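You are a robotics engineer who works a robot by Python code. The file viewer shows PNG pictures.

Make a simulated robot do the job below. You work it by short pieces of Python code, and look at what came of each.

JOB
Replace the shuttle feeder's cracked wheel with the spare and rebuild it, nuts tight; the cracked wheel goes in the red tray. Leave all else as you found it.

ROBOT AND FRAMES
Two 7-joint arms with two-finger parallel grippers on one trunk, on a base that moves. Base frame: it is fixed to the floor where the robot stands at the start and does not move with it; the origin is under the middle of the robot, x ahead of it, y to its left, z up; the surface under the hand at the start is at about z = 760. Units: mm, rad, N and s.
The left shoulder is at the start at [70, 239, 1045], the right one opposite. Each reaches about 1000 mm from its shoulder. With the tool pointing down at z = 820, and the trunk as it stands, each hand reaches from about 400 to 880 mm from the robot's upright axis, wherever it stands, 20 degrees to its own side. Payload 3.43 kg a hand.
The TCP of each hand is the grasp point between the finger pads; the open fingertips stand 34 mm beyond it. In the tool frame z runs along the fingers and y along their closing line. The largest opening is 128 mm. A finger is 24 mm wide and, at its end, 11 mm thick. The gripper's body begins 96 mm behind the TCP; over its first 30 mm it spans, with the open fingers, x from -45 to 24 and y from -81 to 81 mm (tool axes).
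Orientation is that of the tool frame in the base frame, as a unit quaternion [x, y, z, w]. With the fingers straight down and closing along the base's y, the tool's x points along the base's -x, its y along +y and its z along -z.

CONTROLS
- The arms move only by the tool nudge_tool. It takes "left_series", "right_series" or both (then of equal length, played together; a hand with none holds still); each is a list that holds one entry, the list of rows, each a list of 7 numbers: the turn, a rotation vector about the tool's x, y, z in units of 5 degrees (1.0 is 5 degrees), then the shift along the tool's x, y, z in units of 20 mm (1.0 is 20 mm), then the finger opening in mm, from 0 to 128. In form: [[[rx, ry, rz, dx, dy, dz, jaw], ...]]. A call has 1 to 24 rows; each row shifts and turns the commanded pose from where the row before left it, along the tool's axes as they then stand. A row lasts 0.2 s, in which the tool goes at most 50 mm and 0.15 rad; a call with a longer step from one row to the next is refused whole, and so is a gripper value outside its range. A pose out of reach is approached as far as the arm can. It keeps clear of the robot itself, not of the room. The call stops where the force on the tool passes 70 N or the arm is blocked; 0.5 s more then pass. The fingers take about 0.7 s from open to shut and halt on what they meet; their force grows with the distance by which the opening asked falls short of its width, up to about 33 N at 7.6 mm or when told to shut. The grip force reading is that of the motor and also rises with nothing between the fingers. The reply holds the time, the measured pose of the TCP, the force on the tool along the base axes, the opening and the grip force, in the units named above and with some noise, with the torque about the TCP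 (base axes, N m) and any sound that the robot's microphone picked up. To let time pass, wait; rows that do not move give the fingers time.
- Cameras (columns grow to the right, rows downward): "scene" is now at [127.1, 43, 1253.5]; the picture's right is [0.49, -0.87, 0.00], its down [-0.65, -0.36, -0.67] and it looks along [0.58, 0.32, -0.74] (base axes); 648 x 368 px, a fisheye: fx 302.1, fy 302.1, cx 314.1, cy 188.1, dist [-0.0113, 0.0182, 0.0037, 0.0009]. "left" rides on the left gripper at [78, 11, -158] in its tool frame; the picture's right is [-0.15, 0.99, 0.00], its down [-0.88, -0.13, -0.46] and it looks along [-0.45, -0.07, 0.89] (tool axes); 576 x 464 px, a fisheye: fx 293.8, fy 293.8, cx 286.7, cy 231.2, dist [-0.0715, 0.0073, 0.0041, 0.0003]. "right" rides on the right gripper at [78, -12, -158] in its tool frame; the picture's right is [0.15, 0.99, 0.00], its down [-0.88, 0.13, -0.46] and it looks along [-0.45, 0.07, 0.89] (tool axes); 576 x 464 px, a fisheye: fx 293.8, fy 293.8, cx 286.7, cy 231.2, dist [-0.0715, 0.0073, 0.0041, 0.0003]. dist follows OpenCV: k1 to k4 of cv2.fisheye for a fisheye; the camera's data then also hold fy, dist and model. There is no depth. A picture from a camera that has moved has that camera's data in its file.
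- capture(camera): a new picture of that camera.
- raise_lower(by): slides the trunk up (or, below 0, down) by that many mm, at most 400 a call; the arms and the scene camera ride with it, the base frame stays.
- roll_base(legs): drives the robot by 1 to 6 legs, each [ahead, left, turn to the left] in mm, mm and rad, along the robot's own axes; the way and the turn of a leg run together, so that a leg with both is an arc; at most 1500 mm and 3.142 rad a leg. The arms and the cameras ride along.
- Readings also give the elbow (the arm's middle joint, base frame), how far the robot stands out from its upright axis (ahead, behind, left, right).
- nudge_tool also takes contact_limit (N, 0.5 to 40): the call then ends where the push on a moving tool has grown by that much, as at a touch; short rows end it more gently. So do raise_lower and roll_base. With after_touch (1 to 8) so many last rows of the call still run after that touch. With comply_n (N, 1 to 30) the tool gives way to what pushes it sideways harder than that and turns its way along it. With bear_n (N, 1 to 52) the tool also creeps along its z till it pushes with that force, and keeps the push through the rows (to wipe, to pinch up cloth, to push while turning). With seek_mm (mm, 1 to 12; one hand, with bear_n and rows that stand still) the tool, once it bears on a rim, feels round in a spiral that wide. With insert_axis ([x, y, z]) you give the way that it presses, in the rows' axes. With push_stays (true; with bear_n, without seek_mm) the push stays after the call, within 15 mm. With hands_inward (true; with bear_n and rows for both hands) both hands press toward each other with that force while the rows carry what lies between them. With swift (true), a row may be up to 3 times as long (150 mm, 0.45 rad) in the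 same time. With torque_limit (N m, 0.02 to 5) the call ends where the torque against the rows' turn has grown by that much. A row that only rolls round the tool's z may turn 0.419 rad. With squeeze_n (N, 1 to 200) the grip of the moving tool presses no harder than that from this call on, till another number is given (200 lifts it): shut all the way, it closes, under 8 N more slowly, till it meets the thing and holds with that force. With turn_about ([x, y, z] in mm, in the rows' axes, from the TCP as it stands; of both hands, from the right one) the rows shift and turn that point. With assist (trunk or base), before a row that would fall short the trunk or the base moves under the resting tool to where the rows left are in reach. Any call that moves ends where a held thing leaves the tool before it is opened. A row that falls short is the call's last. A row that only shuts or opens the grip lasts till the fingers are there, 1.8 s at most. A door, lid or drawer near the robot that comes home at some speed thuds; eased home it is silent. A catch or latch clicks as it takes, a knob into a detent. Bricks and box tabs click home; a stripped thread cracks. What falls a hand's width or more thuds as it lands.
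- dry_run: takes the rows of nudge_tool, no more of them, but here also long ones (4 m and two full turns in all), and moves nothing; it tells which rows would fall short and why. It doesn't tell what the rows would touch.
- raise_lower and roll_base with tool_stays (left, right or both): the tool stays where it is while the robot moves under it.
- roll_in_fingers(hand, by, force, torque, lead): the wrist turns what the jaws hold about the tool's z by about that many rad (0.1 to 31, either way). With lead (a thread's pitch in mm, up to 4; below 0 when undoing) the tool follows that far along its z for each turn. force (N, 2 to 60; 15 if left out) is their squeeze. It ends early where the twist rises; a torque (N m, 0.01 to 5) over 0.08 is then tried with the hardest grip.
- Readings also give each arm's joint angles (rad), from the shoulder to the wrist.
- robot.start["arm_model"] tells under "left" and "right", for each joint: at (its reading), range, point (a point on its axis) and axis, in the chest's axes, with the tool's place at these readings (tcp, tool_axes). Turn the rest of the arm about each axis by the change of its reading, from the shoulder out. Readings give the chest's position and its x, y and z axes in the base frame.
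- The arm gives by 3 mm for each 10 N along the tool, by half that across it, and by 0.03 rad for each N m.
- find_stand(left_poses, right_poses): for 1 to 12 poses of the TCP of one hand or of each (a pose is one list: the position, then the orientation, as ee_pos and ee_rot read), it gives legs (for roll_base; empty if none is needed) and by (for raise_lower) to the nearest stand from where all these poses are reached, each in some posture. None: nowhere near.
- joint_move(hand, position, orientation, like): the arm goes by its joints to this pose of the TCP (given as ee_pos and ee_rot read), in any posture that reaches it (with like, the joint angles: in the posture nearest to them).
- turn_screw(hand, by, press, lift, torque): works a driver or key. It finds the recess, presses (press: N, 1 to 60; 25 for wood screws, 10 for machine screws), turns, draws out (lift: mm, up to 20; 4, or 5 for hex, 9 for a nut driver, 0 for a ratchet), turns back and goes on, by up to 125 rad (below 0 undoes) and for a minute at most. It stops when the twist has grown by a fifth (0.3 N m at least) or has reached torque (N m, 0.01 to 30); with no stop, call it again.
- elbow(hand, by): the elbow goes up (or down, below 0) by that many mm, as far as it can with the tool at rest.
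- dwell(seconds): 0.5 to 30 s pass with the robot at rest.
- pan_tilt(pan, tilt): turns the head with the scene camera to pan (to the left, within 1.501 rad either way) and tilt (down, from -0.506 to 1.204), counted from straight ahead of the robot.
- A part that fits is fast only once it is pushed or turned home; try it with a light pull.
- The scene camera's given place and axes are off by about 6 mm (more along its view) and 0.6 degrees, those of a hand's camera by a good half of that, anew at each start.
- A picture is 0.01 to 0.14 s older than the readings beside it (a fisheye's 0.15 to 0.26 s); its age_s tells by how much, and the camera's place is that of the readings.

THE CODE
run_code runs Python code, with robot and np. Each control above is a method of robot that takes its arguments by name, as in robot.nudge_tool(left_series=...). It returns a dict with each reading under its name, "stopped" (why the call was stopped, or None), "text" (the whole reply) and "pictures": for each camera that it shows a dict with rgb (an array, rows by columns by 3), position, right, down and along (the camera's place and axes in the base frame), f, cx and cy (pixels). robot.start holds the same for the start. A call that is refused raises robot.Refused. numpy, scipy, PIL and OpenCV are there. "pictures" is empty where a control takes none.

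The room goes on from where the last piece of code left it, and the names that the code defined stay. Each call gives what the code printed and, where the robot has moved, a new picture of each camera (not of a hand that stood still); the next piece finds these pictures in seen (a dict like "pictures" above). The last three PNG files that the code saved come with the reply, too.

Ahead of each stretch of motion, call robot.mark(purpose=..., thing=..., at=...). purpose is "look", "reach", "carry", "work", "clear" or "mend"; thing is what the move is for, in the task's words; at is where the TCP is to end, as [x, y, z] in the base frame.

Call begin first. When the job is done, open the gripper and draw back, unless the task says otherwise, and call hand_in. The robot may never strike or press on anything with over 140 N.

Request:
begin()

```text
The code runs in /workdir/runs/start0.
t: 0.0
left_ee_pos: [412.3, 439.6, 1059.0]
left_ee_rot: [0.0, 1.0, -0.001, -0.002]
left_ft_force: [-0.7, -0.4, 0.4]
left_wrist_torque: [-0.04, -0.03, -0.03]
left_gripper_width: 127.8
left_finger_force: 0.0
left_joint angles: [2.241, 1.29, -1.616, 2.039, 2.033, -2.007, 0.848]
left_elbow: [187.2, 642.1, 1138.0]
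right_ee_pos: [668.3, 88.3, 985.4]
right_ee_rot: [0.0, 1.0, 0.0, -0.001]
right_ft_force: [-0.6, 0.1, -0.1]
right_wrist_torque: [0.0, 0.01, -0.03]
right_gripper_width: 127.9
right_finger_force: 0.0
right_joint angles: [1.784, -0.04, -1.421, 1.026, -1.461, 1.798, -2.046]
right_elbow: [487.6, -191.0, 1141.3]
trunk travel left (down, up): [-525.0, 415.0]
robot x, y, heading: [3.0, -2.3, 0.004]
stands out: [722.0, 299.0, 719.0, 299.0]
chest position: [4.1, 2.8, 1047.7]
chest axes: [[1.0, 0.0, -0.0038], [0.0, 1.0, -0.0022], [0.0038, 0.0022, 1.0]]
head pan, tilt: [0.508, 0.836]
at 0 s; pictures: scene, right, left
```

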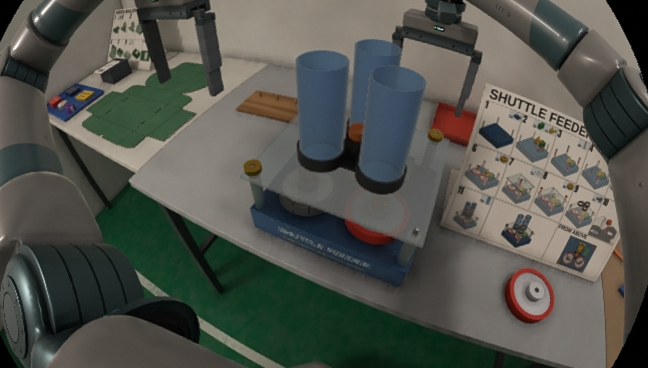

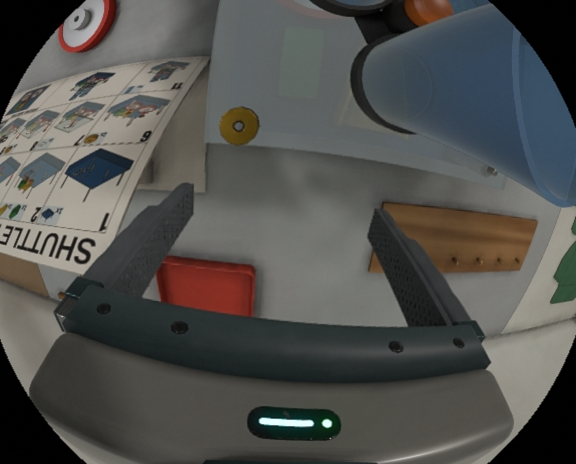

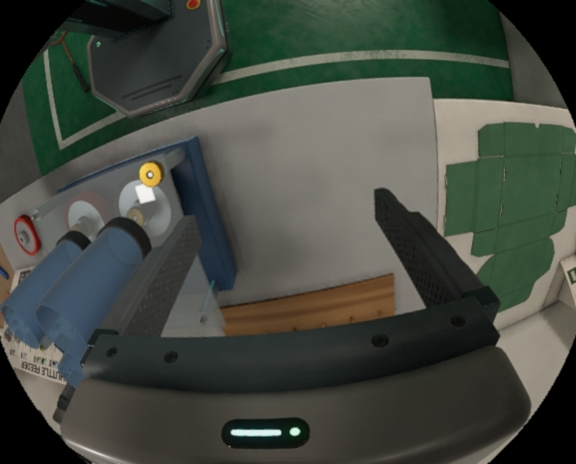

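```python
import numpy as np, cv2, os
from PIL import Image
print(robot.start.keys())
for k,v in robot.start.items():
    if k not in('pictures','text'): print(k,v)
P=robot.start['pictures']
for k,p in P.items():
    print(k,{a:b for a,b in p.items() if a!='rgb'})
print(os.getcwd(), os.listdir('.'))
def up(p,box,s,name):
    im=Image.fromarray(p['rgb']).crop(box)
    im=im.resize((int(im.width*s),int(im.height*s)),Image.LANCZOS); im.save(name)
up(P['scene'],(430,70,640,300),5,'a.png')
up(P['scene'],(220,20,480,300),4,'b.png')
up(P['right'],(0,0,576,464),2,'c.png')
```

```text
dict_keys(['stopped', 'text', 't', 'left_ee_pos', 'left_ee_rot', 'left_ft_force', 'left_wrist_torque', 'left_gripper_width', 'left_finger_force', 'left_joint angles', 'left_elbow', 'right_ee_pos', 'right_ee_rot', 'right_ft_force', 'right_wrist_torque', 'right_gripper_width', 'right_finger_force', 'right_joint angles', 'right_elbow', 'trunk travel left (down, up)', 'robot x, y, heading', 'stands out', 'chest position', 'chest axes', 'head pan, tilt', 'pictures', 'arm_model'])
stopped None
t 0.0
left_ee_pos [412.3, 439.6, 1059.0]
left_ee_rot [0.0, 1.0, -0.001, -0.002]
left_ft_force [-0.7, -0.4, 0.4]
left_wrist_torque [-0.04, -0.03, -0.03]
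left_gripper_width 127.8
left_finger_force 0.0
left_joint angles [2.241, 1.29, -1.616, 2.039, 2.033, -2.007, 0.848]
left_elbow [187.2, 642.1, 1138.0]
right_ee_pos [668.3, 88.3, 985.4]
right_ee_rot [0.0, 1.0, 0.0, -0.001]
right_ft_force [-0.6, 0.1, -0.1]
right_wrist_torque [0.0, 0.01, -0.03]
right_gripper_width 127.9
right_finger_force 0.0
right_joint angles [1.784, -0.04, -1.421, 1.026, -1.461, 1.798, -2.046]
right_elbow [487.6, -191.0, 1141.3]
trunk travel left (down, up) [-525.0, 415.0]
robot x, y, heading [3.0, -2.3, 0.004]
stands out [722.0, 299.0, 719.0, 299.0]
chest position [4.1, 2.8, 1047.7]
chest axes [[1.0, 0.0, -0.0038], [0.0, 1.0, -0.0022], [0.0038, 0.0022, 1.0]]
head pan, tilt [0.508, 0.836]
arm_model {'left': {'at': [2.24153, 1.28997, -1.61565, 2.03802, 2.03331, -2.0073, 0.84806], 'range': [[-1.15192, 2.96706], [-0.40143, 2.56563], [-2.56563, 2.56563], [0.03491, 2.51327], [-2.86234, 2.86234], [-2.00713, 2.00713], [-3.00197, 3.00197]], 'point': [[66.0, 161.0, -3.5], [66.0, 237.1, -3.4], [93.8, 360.6, 19.2], [184.1, 639.5, 90.1], [266.1, 590.1, 149.2], [402.8, 434.3, 246.4], [403.1, 434.4, 191.4]], 'axis': [[0.0, -1.0, -0.0022], [-0.6246, -0.0017, 0.781], [-0.2164, -0.9605, -0.1752], [0.5903, 0.0142, -0.8071], [-0.5969, 0.6808, -0.4245], [-0.7497, -0.6617, -0.0071], [-0.0066, -0.0033, 1.0]], 'slides': [False, False, False, False, False, False, False], 'tcp': [404.3, 435.0, 10.4], 'tool_axes': [[-1.0, -0.0003, -0.0066], [-0.0003, 1.0, 0.0033], [0.0066, 0.0033, -1.0]]}, 'right': {'at': [1.78355, -0.03962, -1.4207, 1.0266, -1.46014, 1.79804, -2.04622], 'range': [[-1.15192, 2.96706], [-0.40143, 2.56563], [-2.56563, 2.56563], [0.03491, 2.51327], [-2.86234, 2.86234], [-2.00713, 2.00713], [-3.00197, 3.00197]], 'point': [[66.0, -165.6, -4.3], [66.0, -241.7, -4.4], [191.4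, -236.7, 23.2], [481.8, -192.8, 92.2], [558.2, -115.2, 120.7], [660.0, 82.9, 173.5], [660.4, 83.1, 118.5]], 'axis': [[0.0, -1.0, -0.0022], [0.215, 0.0022, -0.9766], [0.9759, 0.0391, 0.2149], [-0.2068, -0.1515, 0.9666], [0.445, 0.8652, 0.2308], [-0.8888, 0.4582, -0.004], [0.0062, 0.0032, -1.0]], 'slides': [False, False, False, False, False, False, False], 'tcp': [661.5, 83.6, -62.5], 'tool_axes': [[-1.0, 0.0006, -0.0062], [0.0005, 1.0, 0.0032], [0.0062, 0.0032, -1.0]]}}
scene {'position': array([ 127.1,   43. , 1253.5]), 'right': array([ 4.865e-01, -8.737e-01,  1.000e-04]), 'down': array([-0.6505, -0.3623, -0.6675]), 'along': array([ 0.5832,  0.3247, -0.7446]), 'f': 302.1, 'cx': 314.1, 'cy': 188.1, 'fy': 302.1, 'dist': array([-0.0113,  0.0182,  0.0037,  0.0009]), 'model': 'fisheye', 'age_s': 0.198}
right {'position': array([ 591.2,   76.6, 1143.9]), 'right': array([-0.146 ,  0.9893, -0.0031]), 'down': array([0.8809, 0.1314, 0.4548]), 'along': array([ 0.4503,  0.0637, -0.8906]), 'f': 293.8, 'cx': 286.7, 'cy': 231.2, 'fy': 293.8, 'dist': array([-0.0715,  0.0073,  0.0041,  0.0003]), 'model': 'fisheye', 'age_s': 0.195}
left {'position': array([ 335.1,  451.8, 1217.4]), 'right': array([ 1.453e-01,  9.894e-01, -5.000e-04]), 'down': array([ 0.8805, -0.1291,  0.4561]), 'along': array([ 0.4512, -0.0667, -0.8899]), 'f': 293.8, 'cx': 286.7, 'cy': 231.2, 'fy': 293.8, 'dist': array([-0.0715,  0.0073,  0.0041,  0.0003]), 'model': 'fisheye', 'age_s': 0.23}
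/workdir/runs/start0 ['now.json', '.link', '.new', '.mark', '.shown', 'printed.txt', 'pics']
at 0 s; pictures: a.png, b.png, c.png
```

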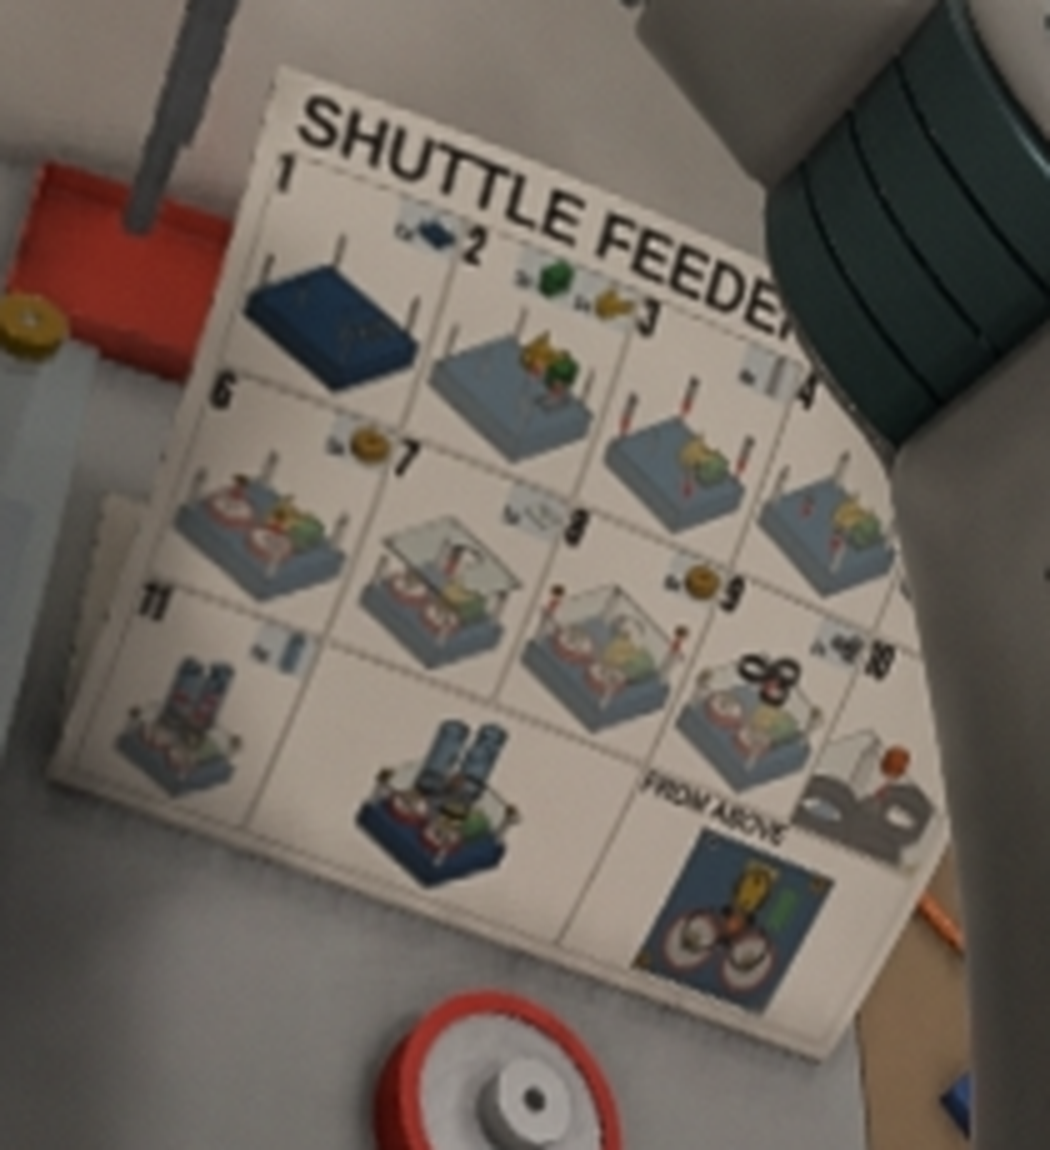

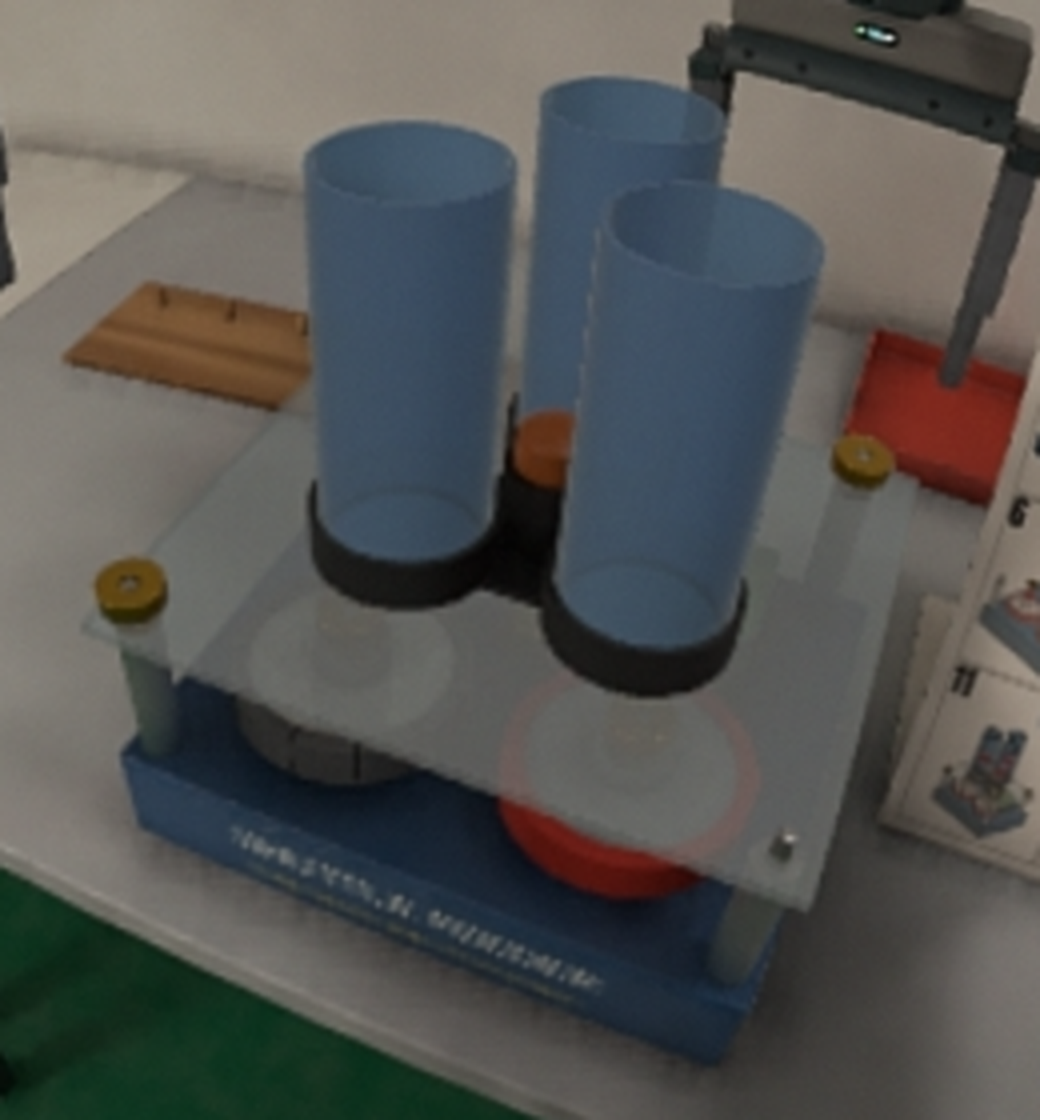

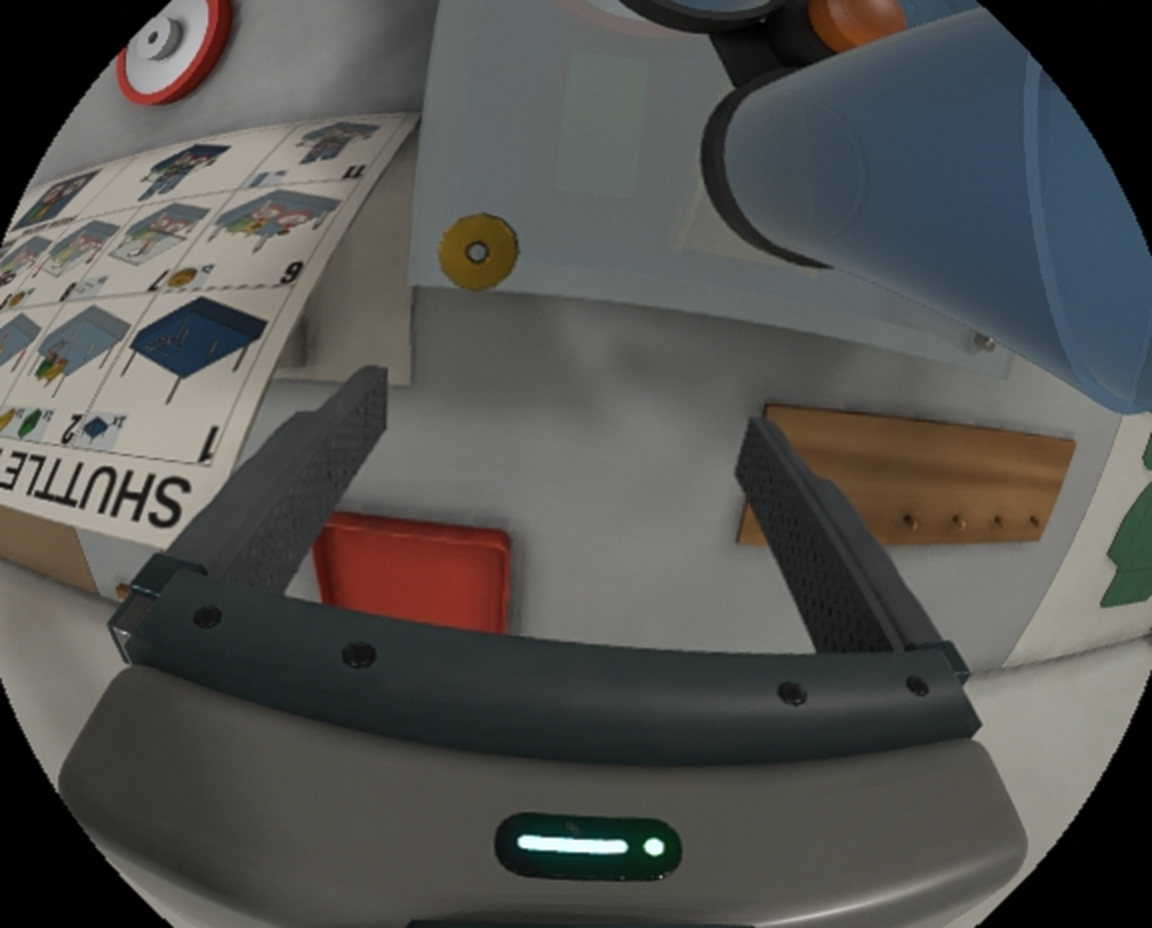

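```python
from scipy.spatial.transform import Rotation as R
def ray(p,u,v):
    x=(u-p['cx'])/p['f']; y=(v-p['cy'])/p['fy']
    td=np.hypot(x,y); k=p['dist']; t=td
    for _ in range(20):
        f=t*(1+k[0]*t**2+k[1]*t**4+k[2]*t**6+k[3]*t**8)-td
        d=1+3*k[0]*t**2+5*k[1]*t**4+7*k[2]*t**6+9*k[3]*t**8
        t-=f/d
    s=np.sin(t)/td if td>1e-9 else 1
    d=x*s*np.array(p['right'])+y*s*np.array(p['down'])+np.cos(t)*np.array(p['along'])
    return d/np.linalg.norm(d)
def proj(p,X):
    X=np.atleast_2d(np.array(X,float))-p['position']
    a=X@p['right']; b=X@p['down']; c=X@p['along']
    r=np.hypot(a,b); t=np.arctan2(r,c); k=p['dist']
    td=t*(1+k[0]*t**2+k[1]*t**4+k[2]*t**6+k[3]*t**8)
    r=np.maximum(r,1e-9)
    return np.stack([p['cx']+p['f']*td*a/r,p['cy']+p['fy']*td*b/r],-1).squeeze()
def onz(p,u,v,z):
    d=ray(p,u,v); return p['position']+d*(z-p['position'][2])/d[2]
def tri(obs):
    A=np.zeros((3,3));b=np.zeros(3)
    for p,u,v in obs:
        d=ray(p,u,v);M=np.eye(3)-np.outer(d,d);A+=M;b+=M@p['position']
    X=np.linalg.solve(A,b)
    return X.round(1),[np.round(proj(p,X)-[u,v],1).tolist() for p,u,v in obs]
def avg(cam,n=8):
    ps=[robot.capture(camera=cam)['pictures'][cam] for _ in range(n)]
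    q=dict(ps[-1]); q['rgb']=np.mean([p['rgb'].astype(float) for p in ps],0).round().astype(np.uint8)
    for k in('position','right','down','along'): q[k]=np.mean([p[k] for p in ps],0)
    return q
def up(p,box,s,name,grid=True,gamma=0.8,pts=None):
    a=p['rgb'].astype(float)/255
    im=Image.fromarray((255*a**gamma).astype(np.uint8)).crop(box)
    im=np.array(im.resize((int(im.width*s),int(im.height*s)),Image.BICUBIC))
    if grid:
        st=10 if s>=5 else 20
        for u in range((box[0]//st+1)*st,box[2],st):
            x=int((u-box[0]+.5)*s); cv2.line(im,(x,0),(x,8),(255,255,0),1); cv2.putText(im,str(u),(x-12,20),0,0.38,(255,255,0),1)
        for v in range((box[1]//st+1)*st,box[3],st):
            y=int((v-box[1]+.5)*s); cv2.line(im,(0,y),(8,y),(255,255,0),1); cv2.putText(im,str(v),(10,y+4),0,0.38,(255,255,0),1)
    if pts is not None:
        for u,v in np.atleast_2d(proj(p,pts)):
            cv2.circle(im,(int((u-box[0]+.5)*s),int((v-box[1]+.5)*s)),1,(0,255,0),-1)
    Image.fromarray(im).save(name)
S0=avg('scene');R0=avg('right');L0=avg('left')
up(S0,(470,110,630,290),7,'a.png',False)
up(L0,(0,110,260,380),4,'b.png')
up(S0,(230,110,460,300),5,'c.png')
print(robot.capture(camera='scene')['t'])
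```

```text
Traceback (most recent call last):
  File "code2", line 51, in <module>
    print(robot.capture(camera='scene')['t'])
          ~~~~~~~~~~~~~~~~~~~~~~~~~~~~~^^^^^
KeyError: 't'
at 0 s; pictures: a.png, b.png, c.png
```

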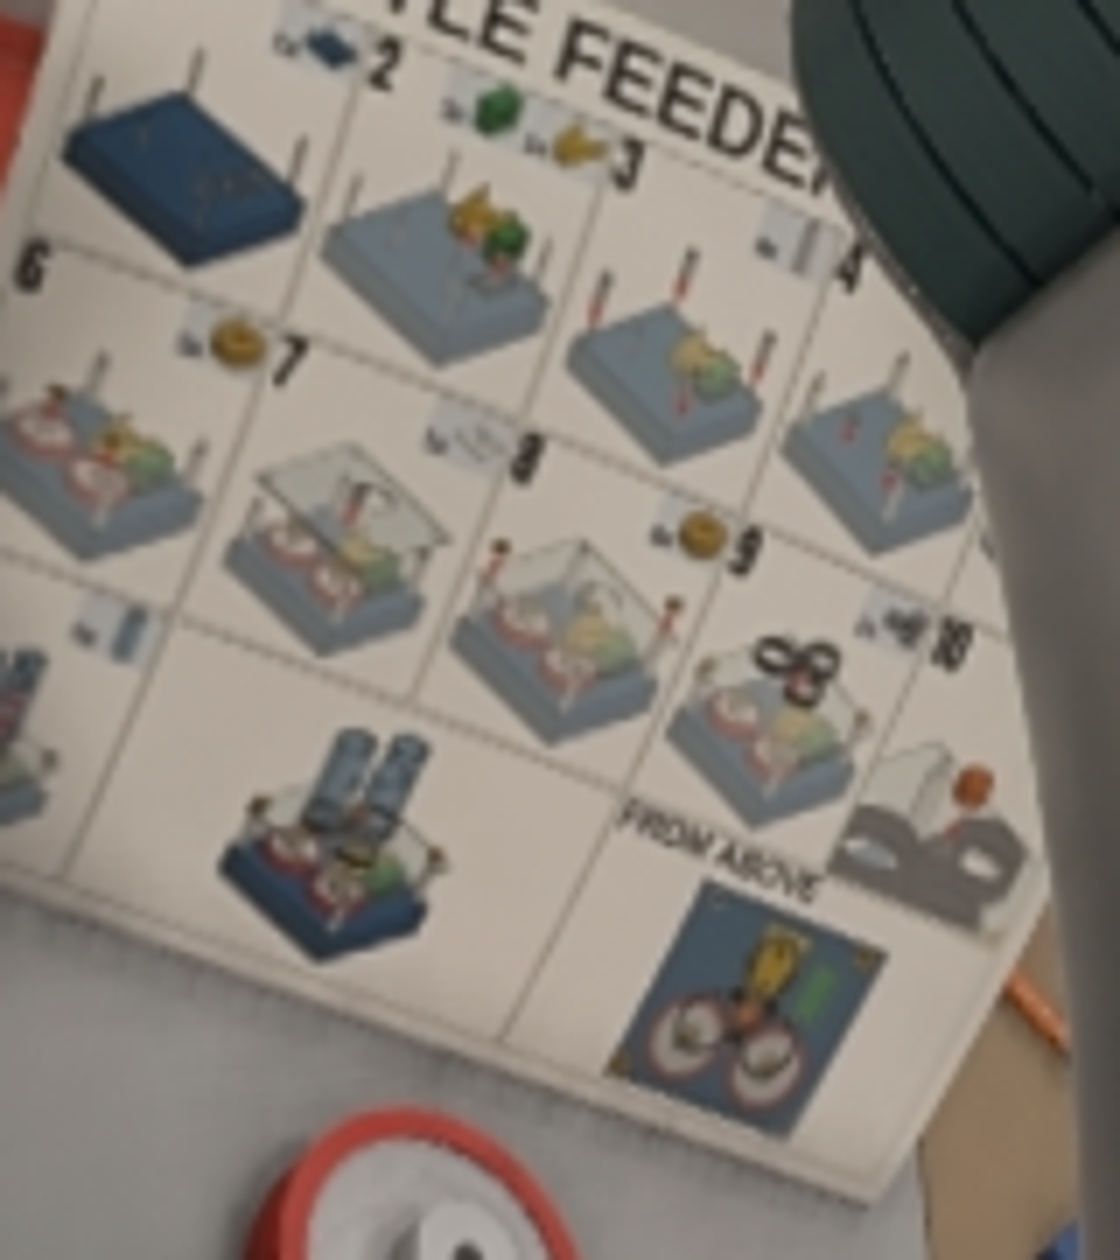

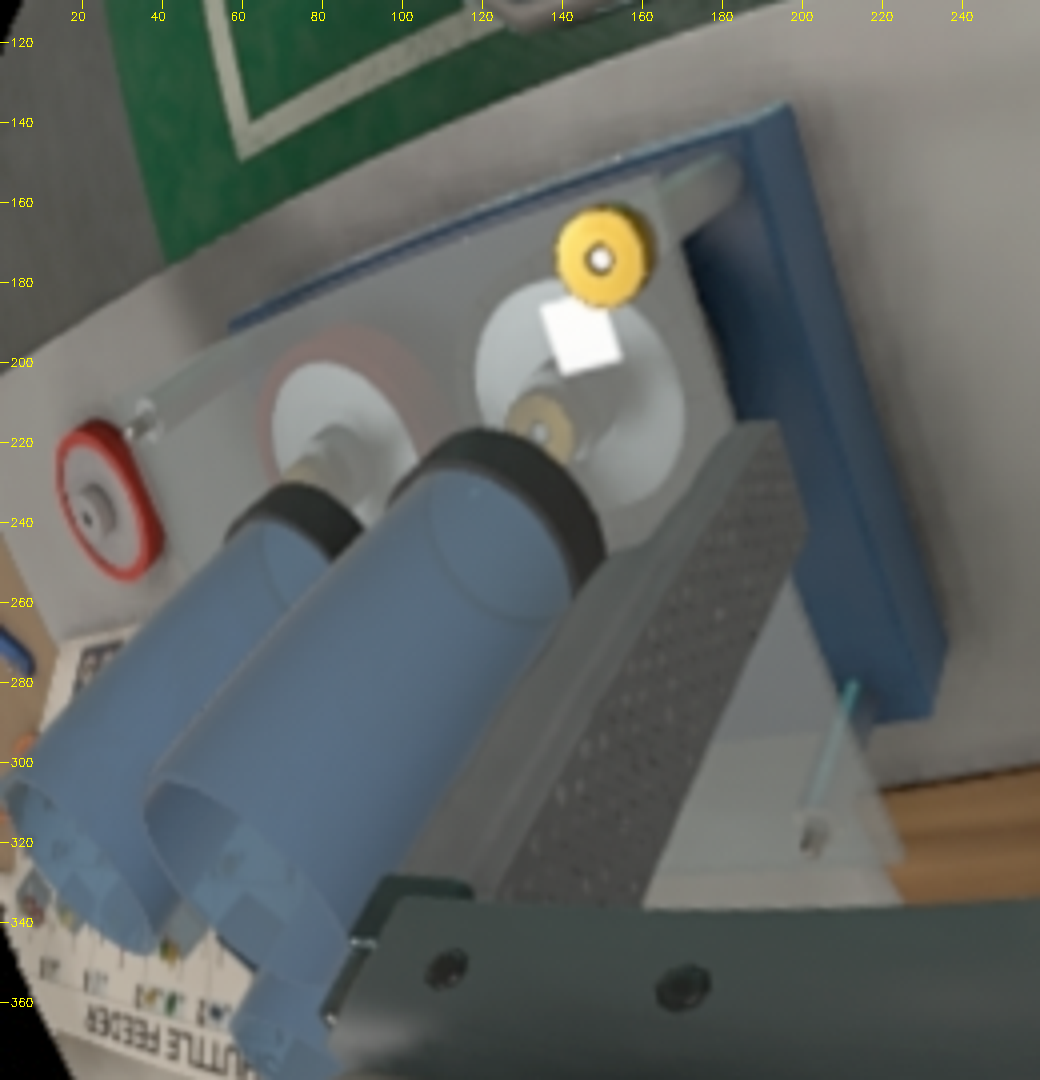

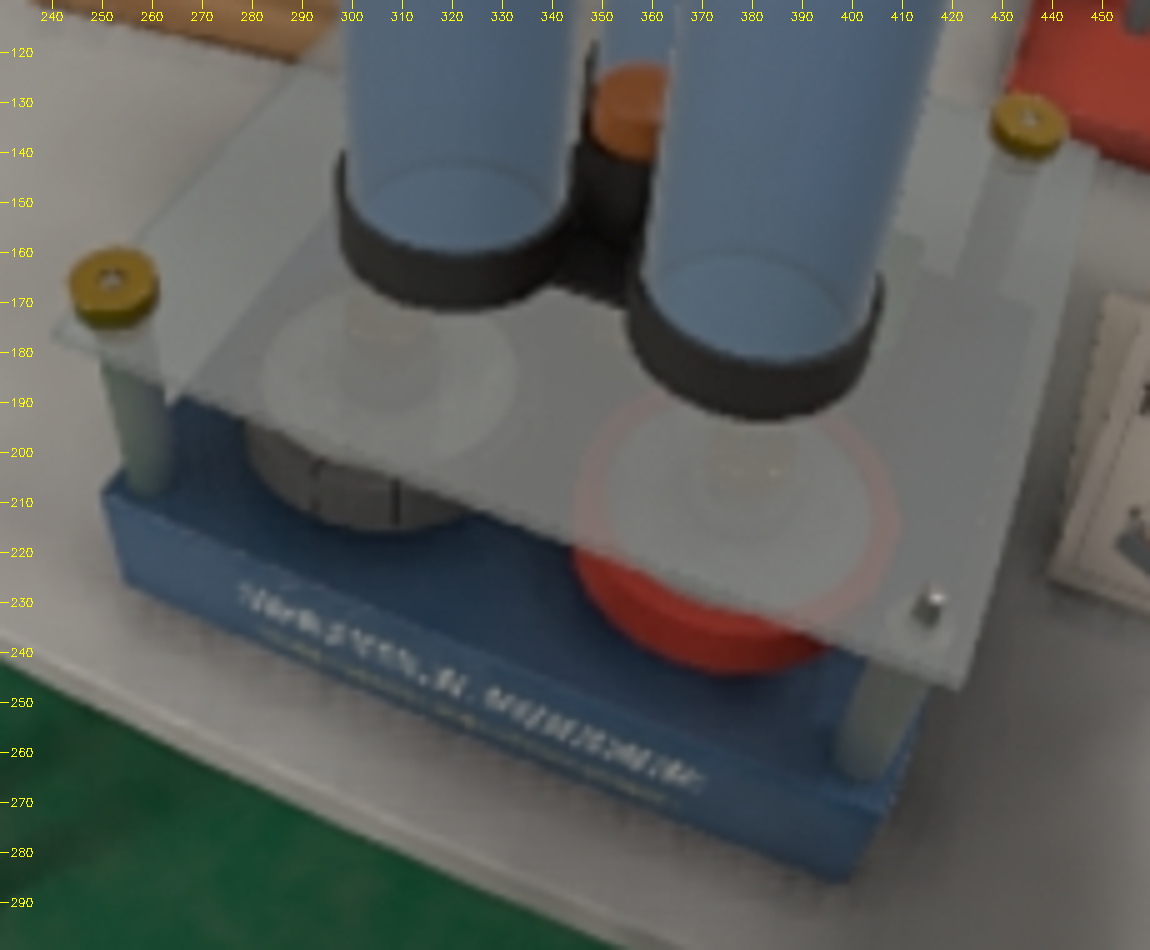

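```python
up(R0,(180,0,576,300),3,'a.png')
up(S0,(220,20,480,170),5,'b.png')
up(L0,(180,250,420,350),5,'c.png')
print('nutNL',tri([(S0,252,165.5),(L0,149.5,174.3)]))
print('nutFR',tri([(S0,435.5,133.5),(R0,238.5,125.5)]))
print('studNR',tri([(S0,416.5,229),(L0,33,216)]))
print('studFL',tri([(L0,202,321),(R0,494,172)]))
print('spare',tri([(S0,536.5,290),(L0,21.5,239),(R0,76,18.5)]))
print('base NL bottom',tri([(S0,254.5,226),(L0,197,135.5)]))
print('base NL top',tri([(S0,250,207.5),(L0,187,140)]))
print('cap',tri([(S0,358,129),(R0,429,5)]))
```

```text
nutNL (array([383.1, 293. , 928.5]), [[3.0, -2.7], [1.4, -5.6]])
nutFR (array([618.6,  48.4, 925.5]), [[2.4, 0.3], [6.2, -0.3]])
studNR (array([395. ,  27.1, 920.1]), [[1.6, -1.9], [0.5, -2.1]])
studFL (array([611.4, 284.5, 921.4]), [[-0.7, -1.1], [0.7, 1.9]])
spare (array([ 465.8, -251.6,  800.9]), [[1.8, -1.8], [-0.2, -1.6], [1.4, 0.4]])
base NL bottom (array([367.7, 305.8, 769.8]), [[2.5, -1.9], [1.0, -3.8]])
base NL top (array([367.8, 307.5, 825.9]), [[1.8, -1.4], [0.8, -2.9]])
cap (array([498.1, 164.9, 962.7]), [[2.4, 1.9], [6.7, 1.8]])
at 0 s; pictures: a.png, b.png, c.png
```

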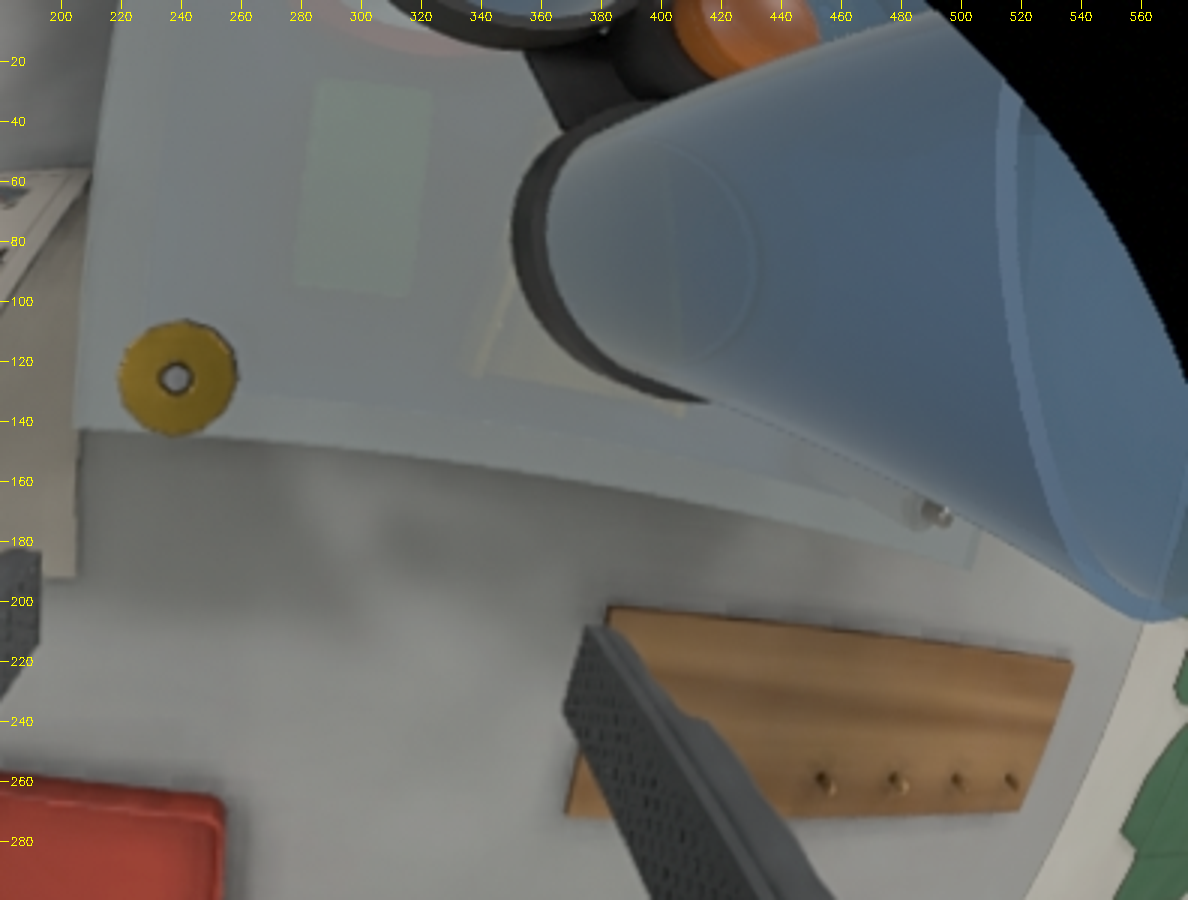

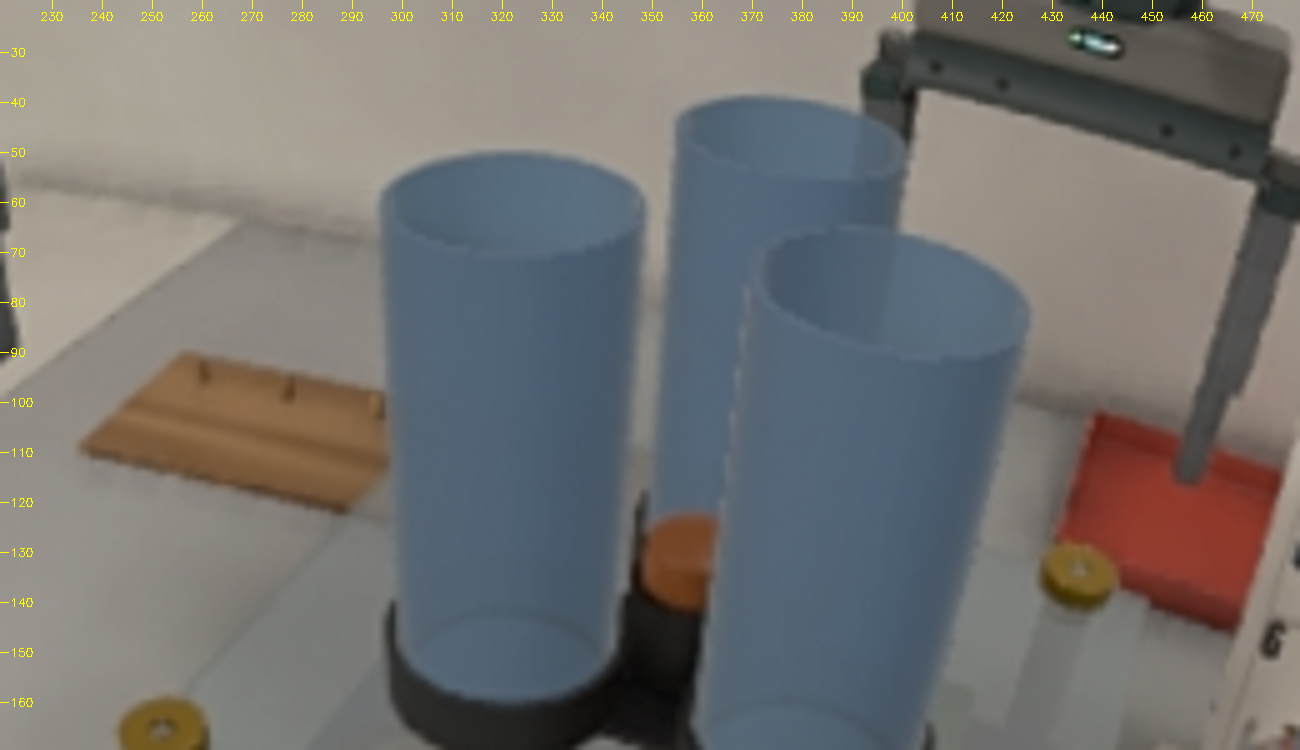

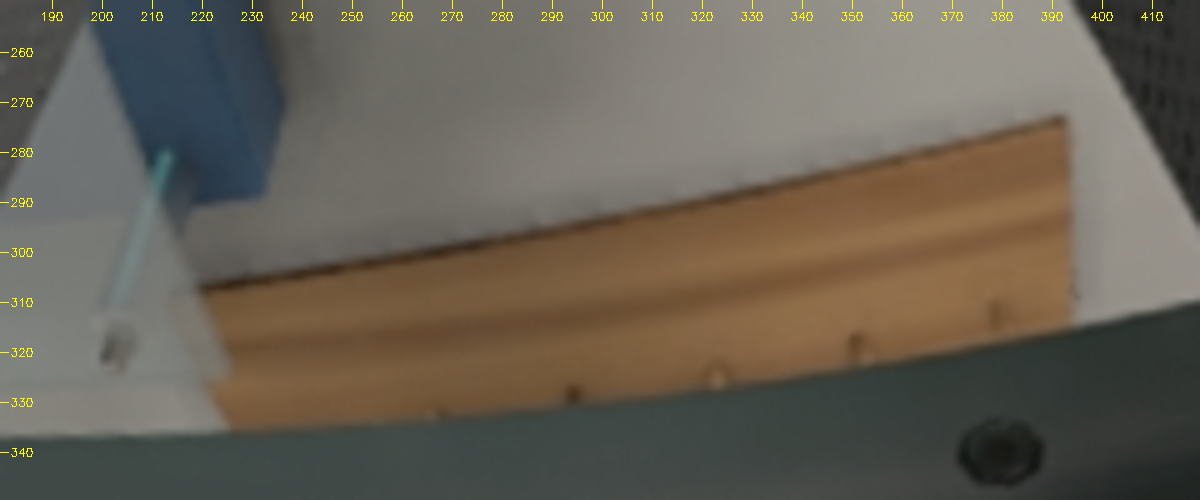

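```python
st=robot.start
def pose(r,h): return np.array(r[h+'_ee_pos'],float),R.from_quat(r[h+'_ee_rot'])
def tipc(r,h,w=None):
    p,q=pose(r,h); w=r[h+'_gripper_width'] if w is None else w
    return np.array([p+q.apply([x,s*(w/2+t),34]) for x in(-12,12) for s in(-1,1) for t in(0,11)])
up(R0,(150,160,230,250),10,'a1.png',pts=tipc(st,'right'))
up(R0,(345,180,425,270),10,'a2.png',pts=tipc(st,'right'))
up(L0,(150,190,230,280),10,'a3.png',pts=tipc(st,'left'))
up(L0,(345,160,425,250),10,'a4.png',pts=tipc(st,'left'))
def cat(fs,name):
    ims=[np.array(Image.open(f)) for f in fs]; h=max(i.shape[0] for i in ims)
    Image.fromarray(np.hstack([np.pad(i,((0,h-i.shape[0]),(0,0),(0,0))) for i in ims])).save(name)
    for f in fs: os.remove(f)
cat(['a1.png','a2.png'],'a.png');cat(['a3.png','a4.png'],'b.png')
up(S0,(120,0,480,130),4,'c.png',pts=np.vstack([tipc(st,'left'),tipc(st,'right')]))
c=robot.capture(camera='left'); print(c.keys(), c['text'])
```

```text
dict_keys(['stopped', 'text', 'taken', 'pictures']) taken
at 0 s; pictures: a.png, b.png, c.png
```

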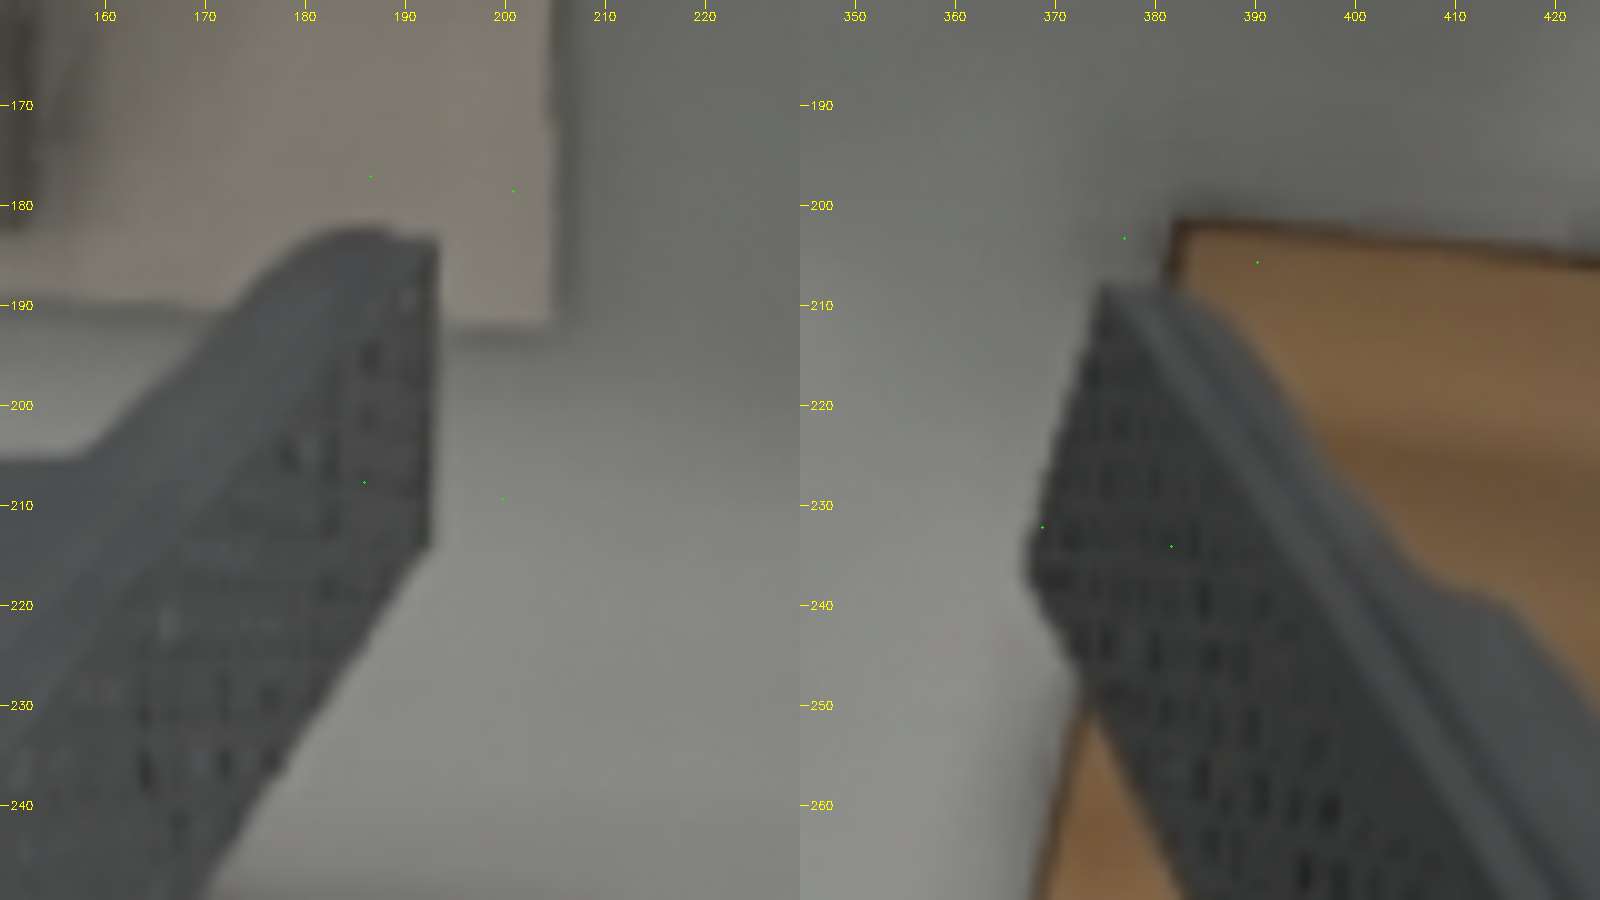

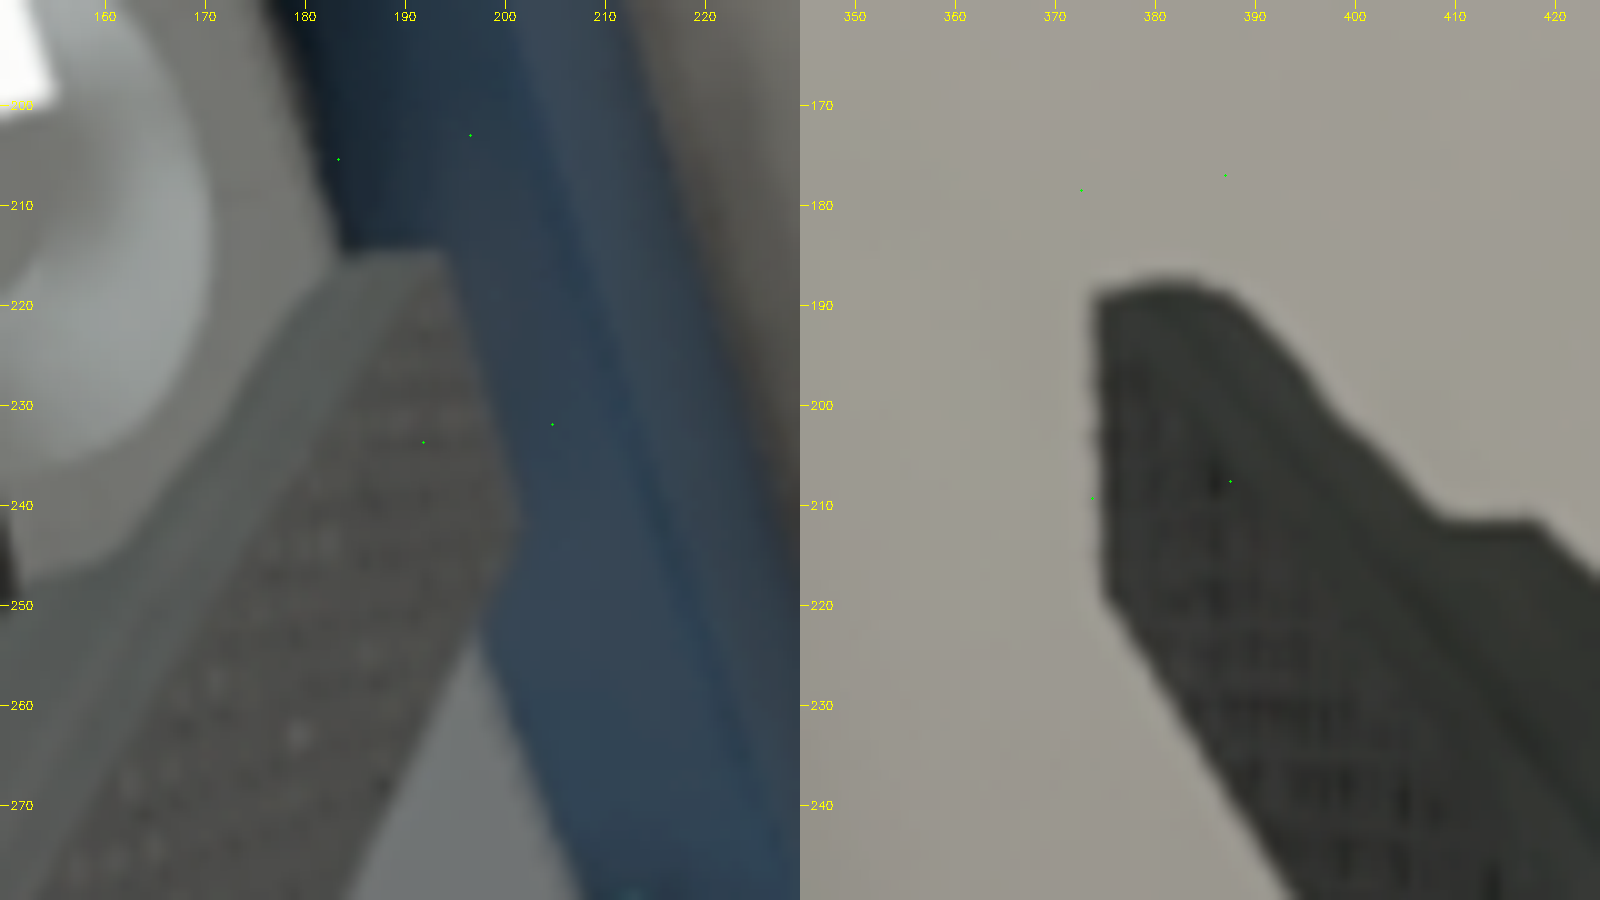

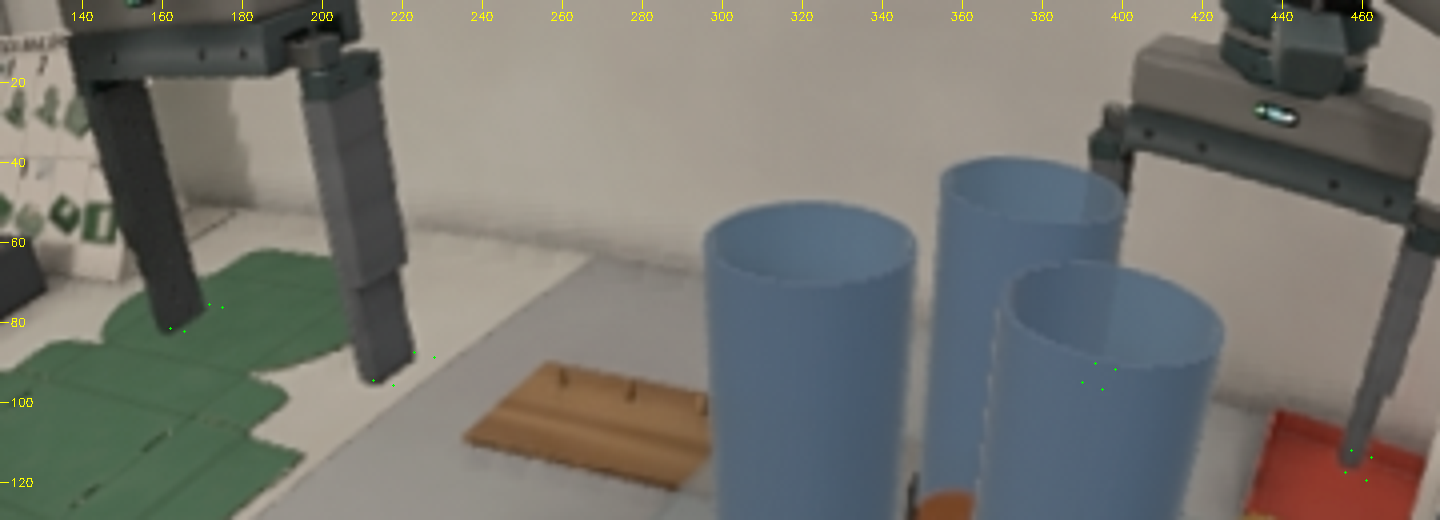

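```python
def patches(items,name,h=14,s=10,cols=5,gamma=0.7):
    tiles=[]
    for lab,p,u,v in items:
        a=np.pad((255*(p['rgb']/255.)**gamma).astype(np.uint8),((40,40),(40,40),(0,0)))
        M=np.array([[1/s,0,u+40-h],[0,1/s,v+40-h]],float)
        t=cv2.warpAffine(a,M,(2*h*s,2*h*s),flags=cv2.INTER_CUBIC|cv2.WARP_INVERSE_MAP)
        c=h*s
        for d in(-1,1):
            cv2.line(t,(c+d*6,c),(c+d*16,c),(0,255,0),1);cv2.line(t,(c,c+d*6),(c,c+d*16),(0,255,0),1)
        cv2.putText(t,f'{lab} {u:.1f},{v:.1f}',(3,14),0,0.45,(255,255,0),1)
        t[-1]=0;t[:,-1]=0
        tiles.append(t)
    while len(tiles)%cols: tiles.append(np.zeros_like(tiles[0]))
    Image.fromarray(np.vstack([np.hstack(tiles[i:i+cols]) for i in range(0,len(tiles),cols)])).save(name)
V={'S0':S0,'L0':L0,'R0':R0}
obs=[('nutNL','S0',252,165.5),('nutNL','L0',149.5,174.3),('nutFR','S0',435.5,133.5),('nutFR','R0',238.5,125.5),
('studNR','S0',416.7,229),('studNR','L0',33,217),('studFL','L0',202,321.5),('studFL','R0',494.5,172),
('spare','S0',536.5,290),('spare','L0',21.5,239),('spare','R0',76,18.5),
('bNL','S0',235.8,109),('bNL','L0',392.8,272.6),('bNL','R0',537.3,220),('bFL','S0',256.5,90),('bFL','R0',519.5,270),
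('tabNL','S0',131,183),('tabNL','L0',429,77),('baseNLb','S0',254.5,226),('baseNLb','L0',197,135.5),('baseNLt','S0',250,207.5),('baseNLt','L0',187,140),
('deckNL','S0',240,176),('deckNL','L0',162,153),('deckFL','L0',225,324.5),('deckFL','R0',503.5,189.5),('deckFR','S0',450,140),('deckFR','R0',204,142),
('peg1','S0',260.3,96),('peg1','R0',515.5,258.5),('peg1','L0',378.5,310.5),('sheetBL','S0',439,225.5),('sheetBL','R0',210,56),('standFL','S0',450.5,168.5),('standFL','R0',205,191.5)]
patches([(f'{a} {b}',V[b],u,v) for a,b,u,v in obs[:20]],'a.png')
patches([(f'{a} {b}',V[b],u,v) for a,b,u,v in obs[20:]],'b.png')
```

```text
at 0 s; pictures: a.png, b.png
```

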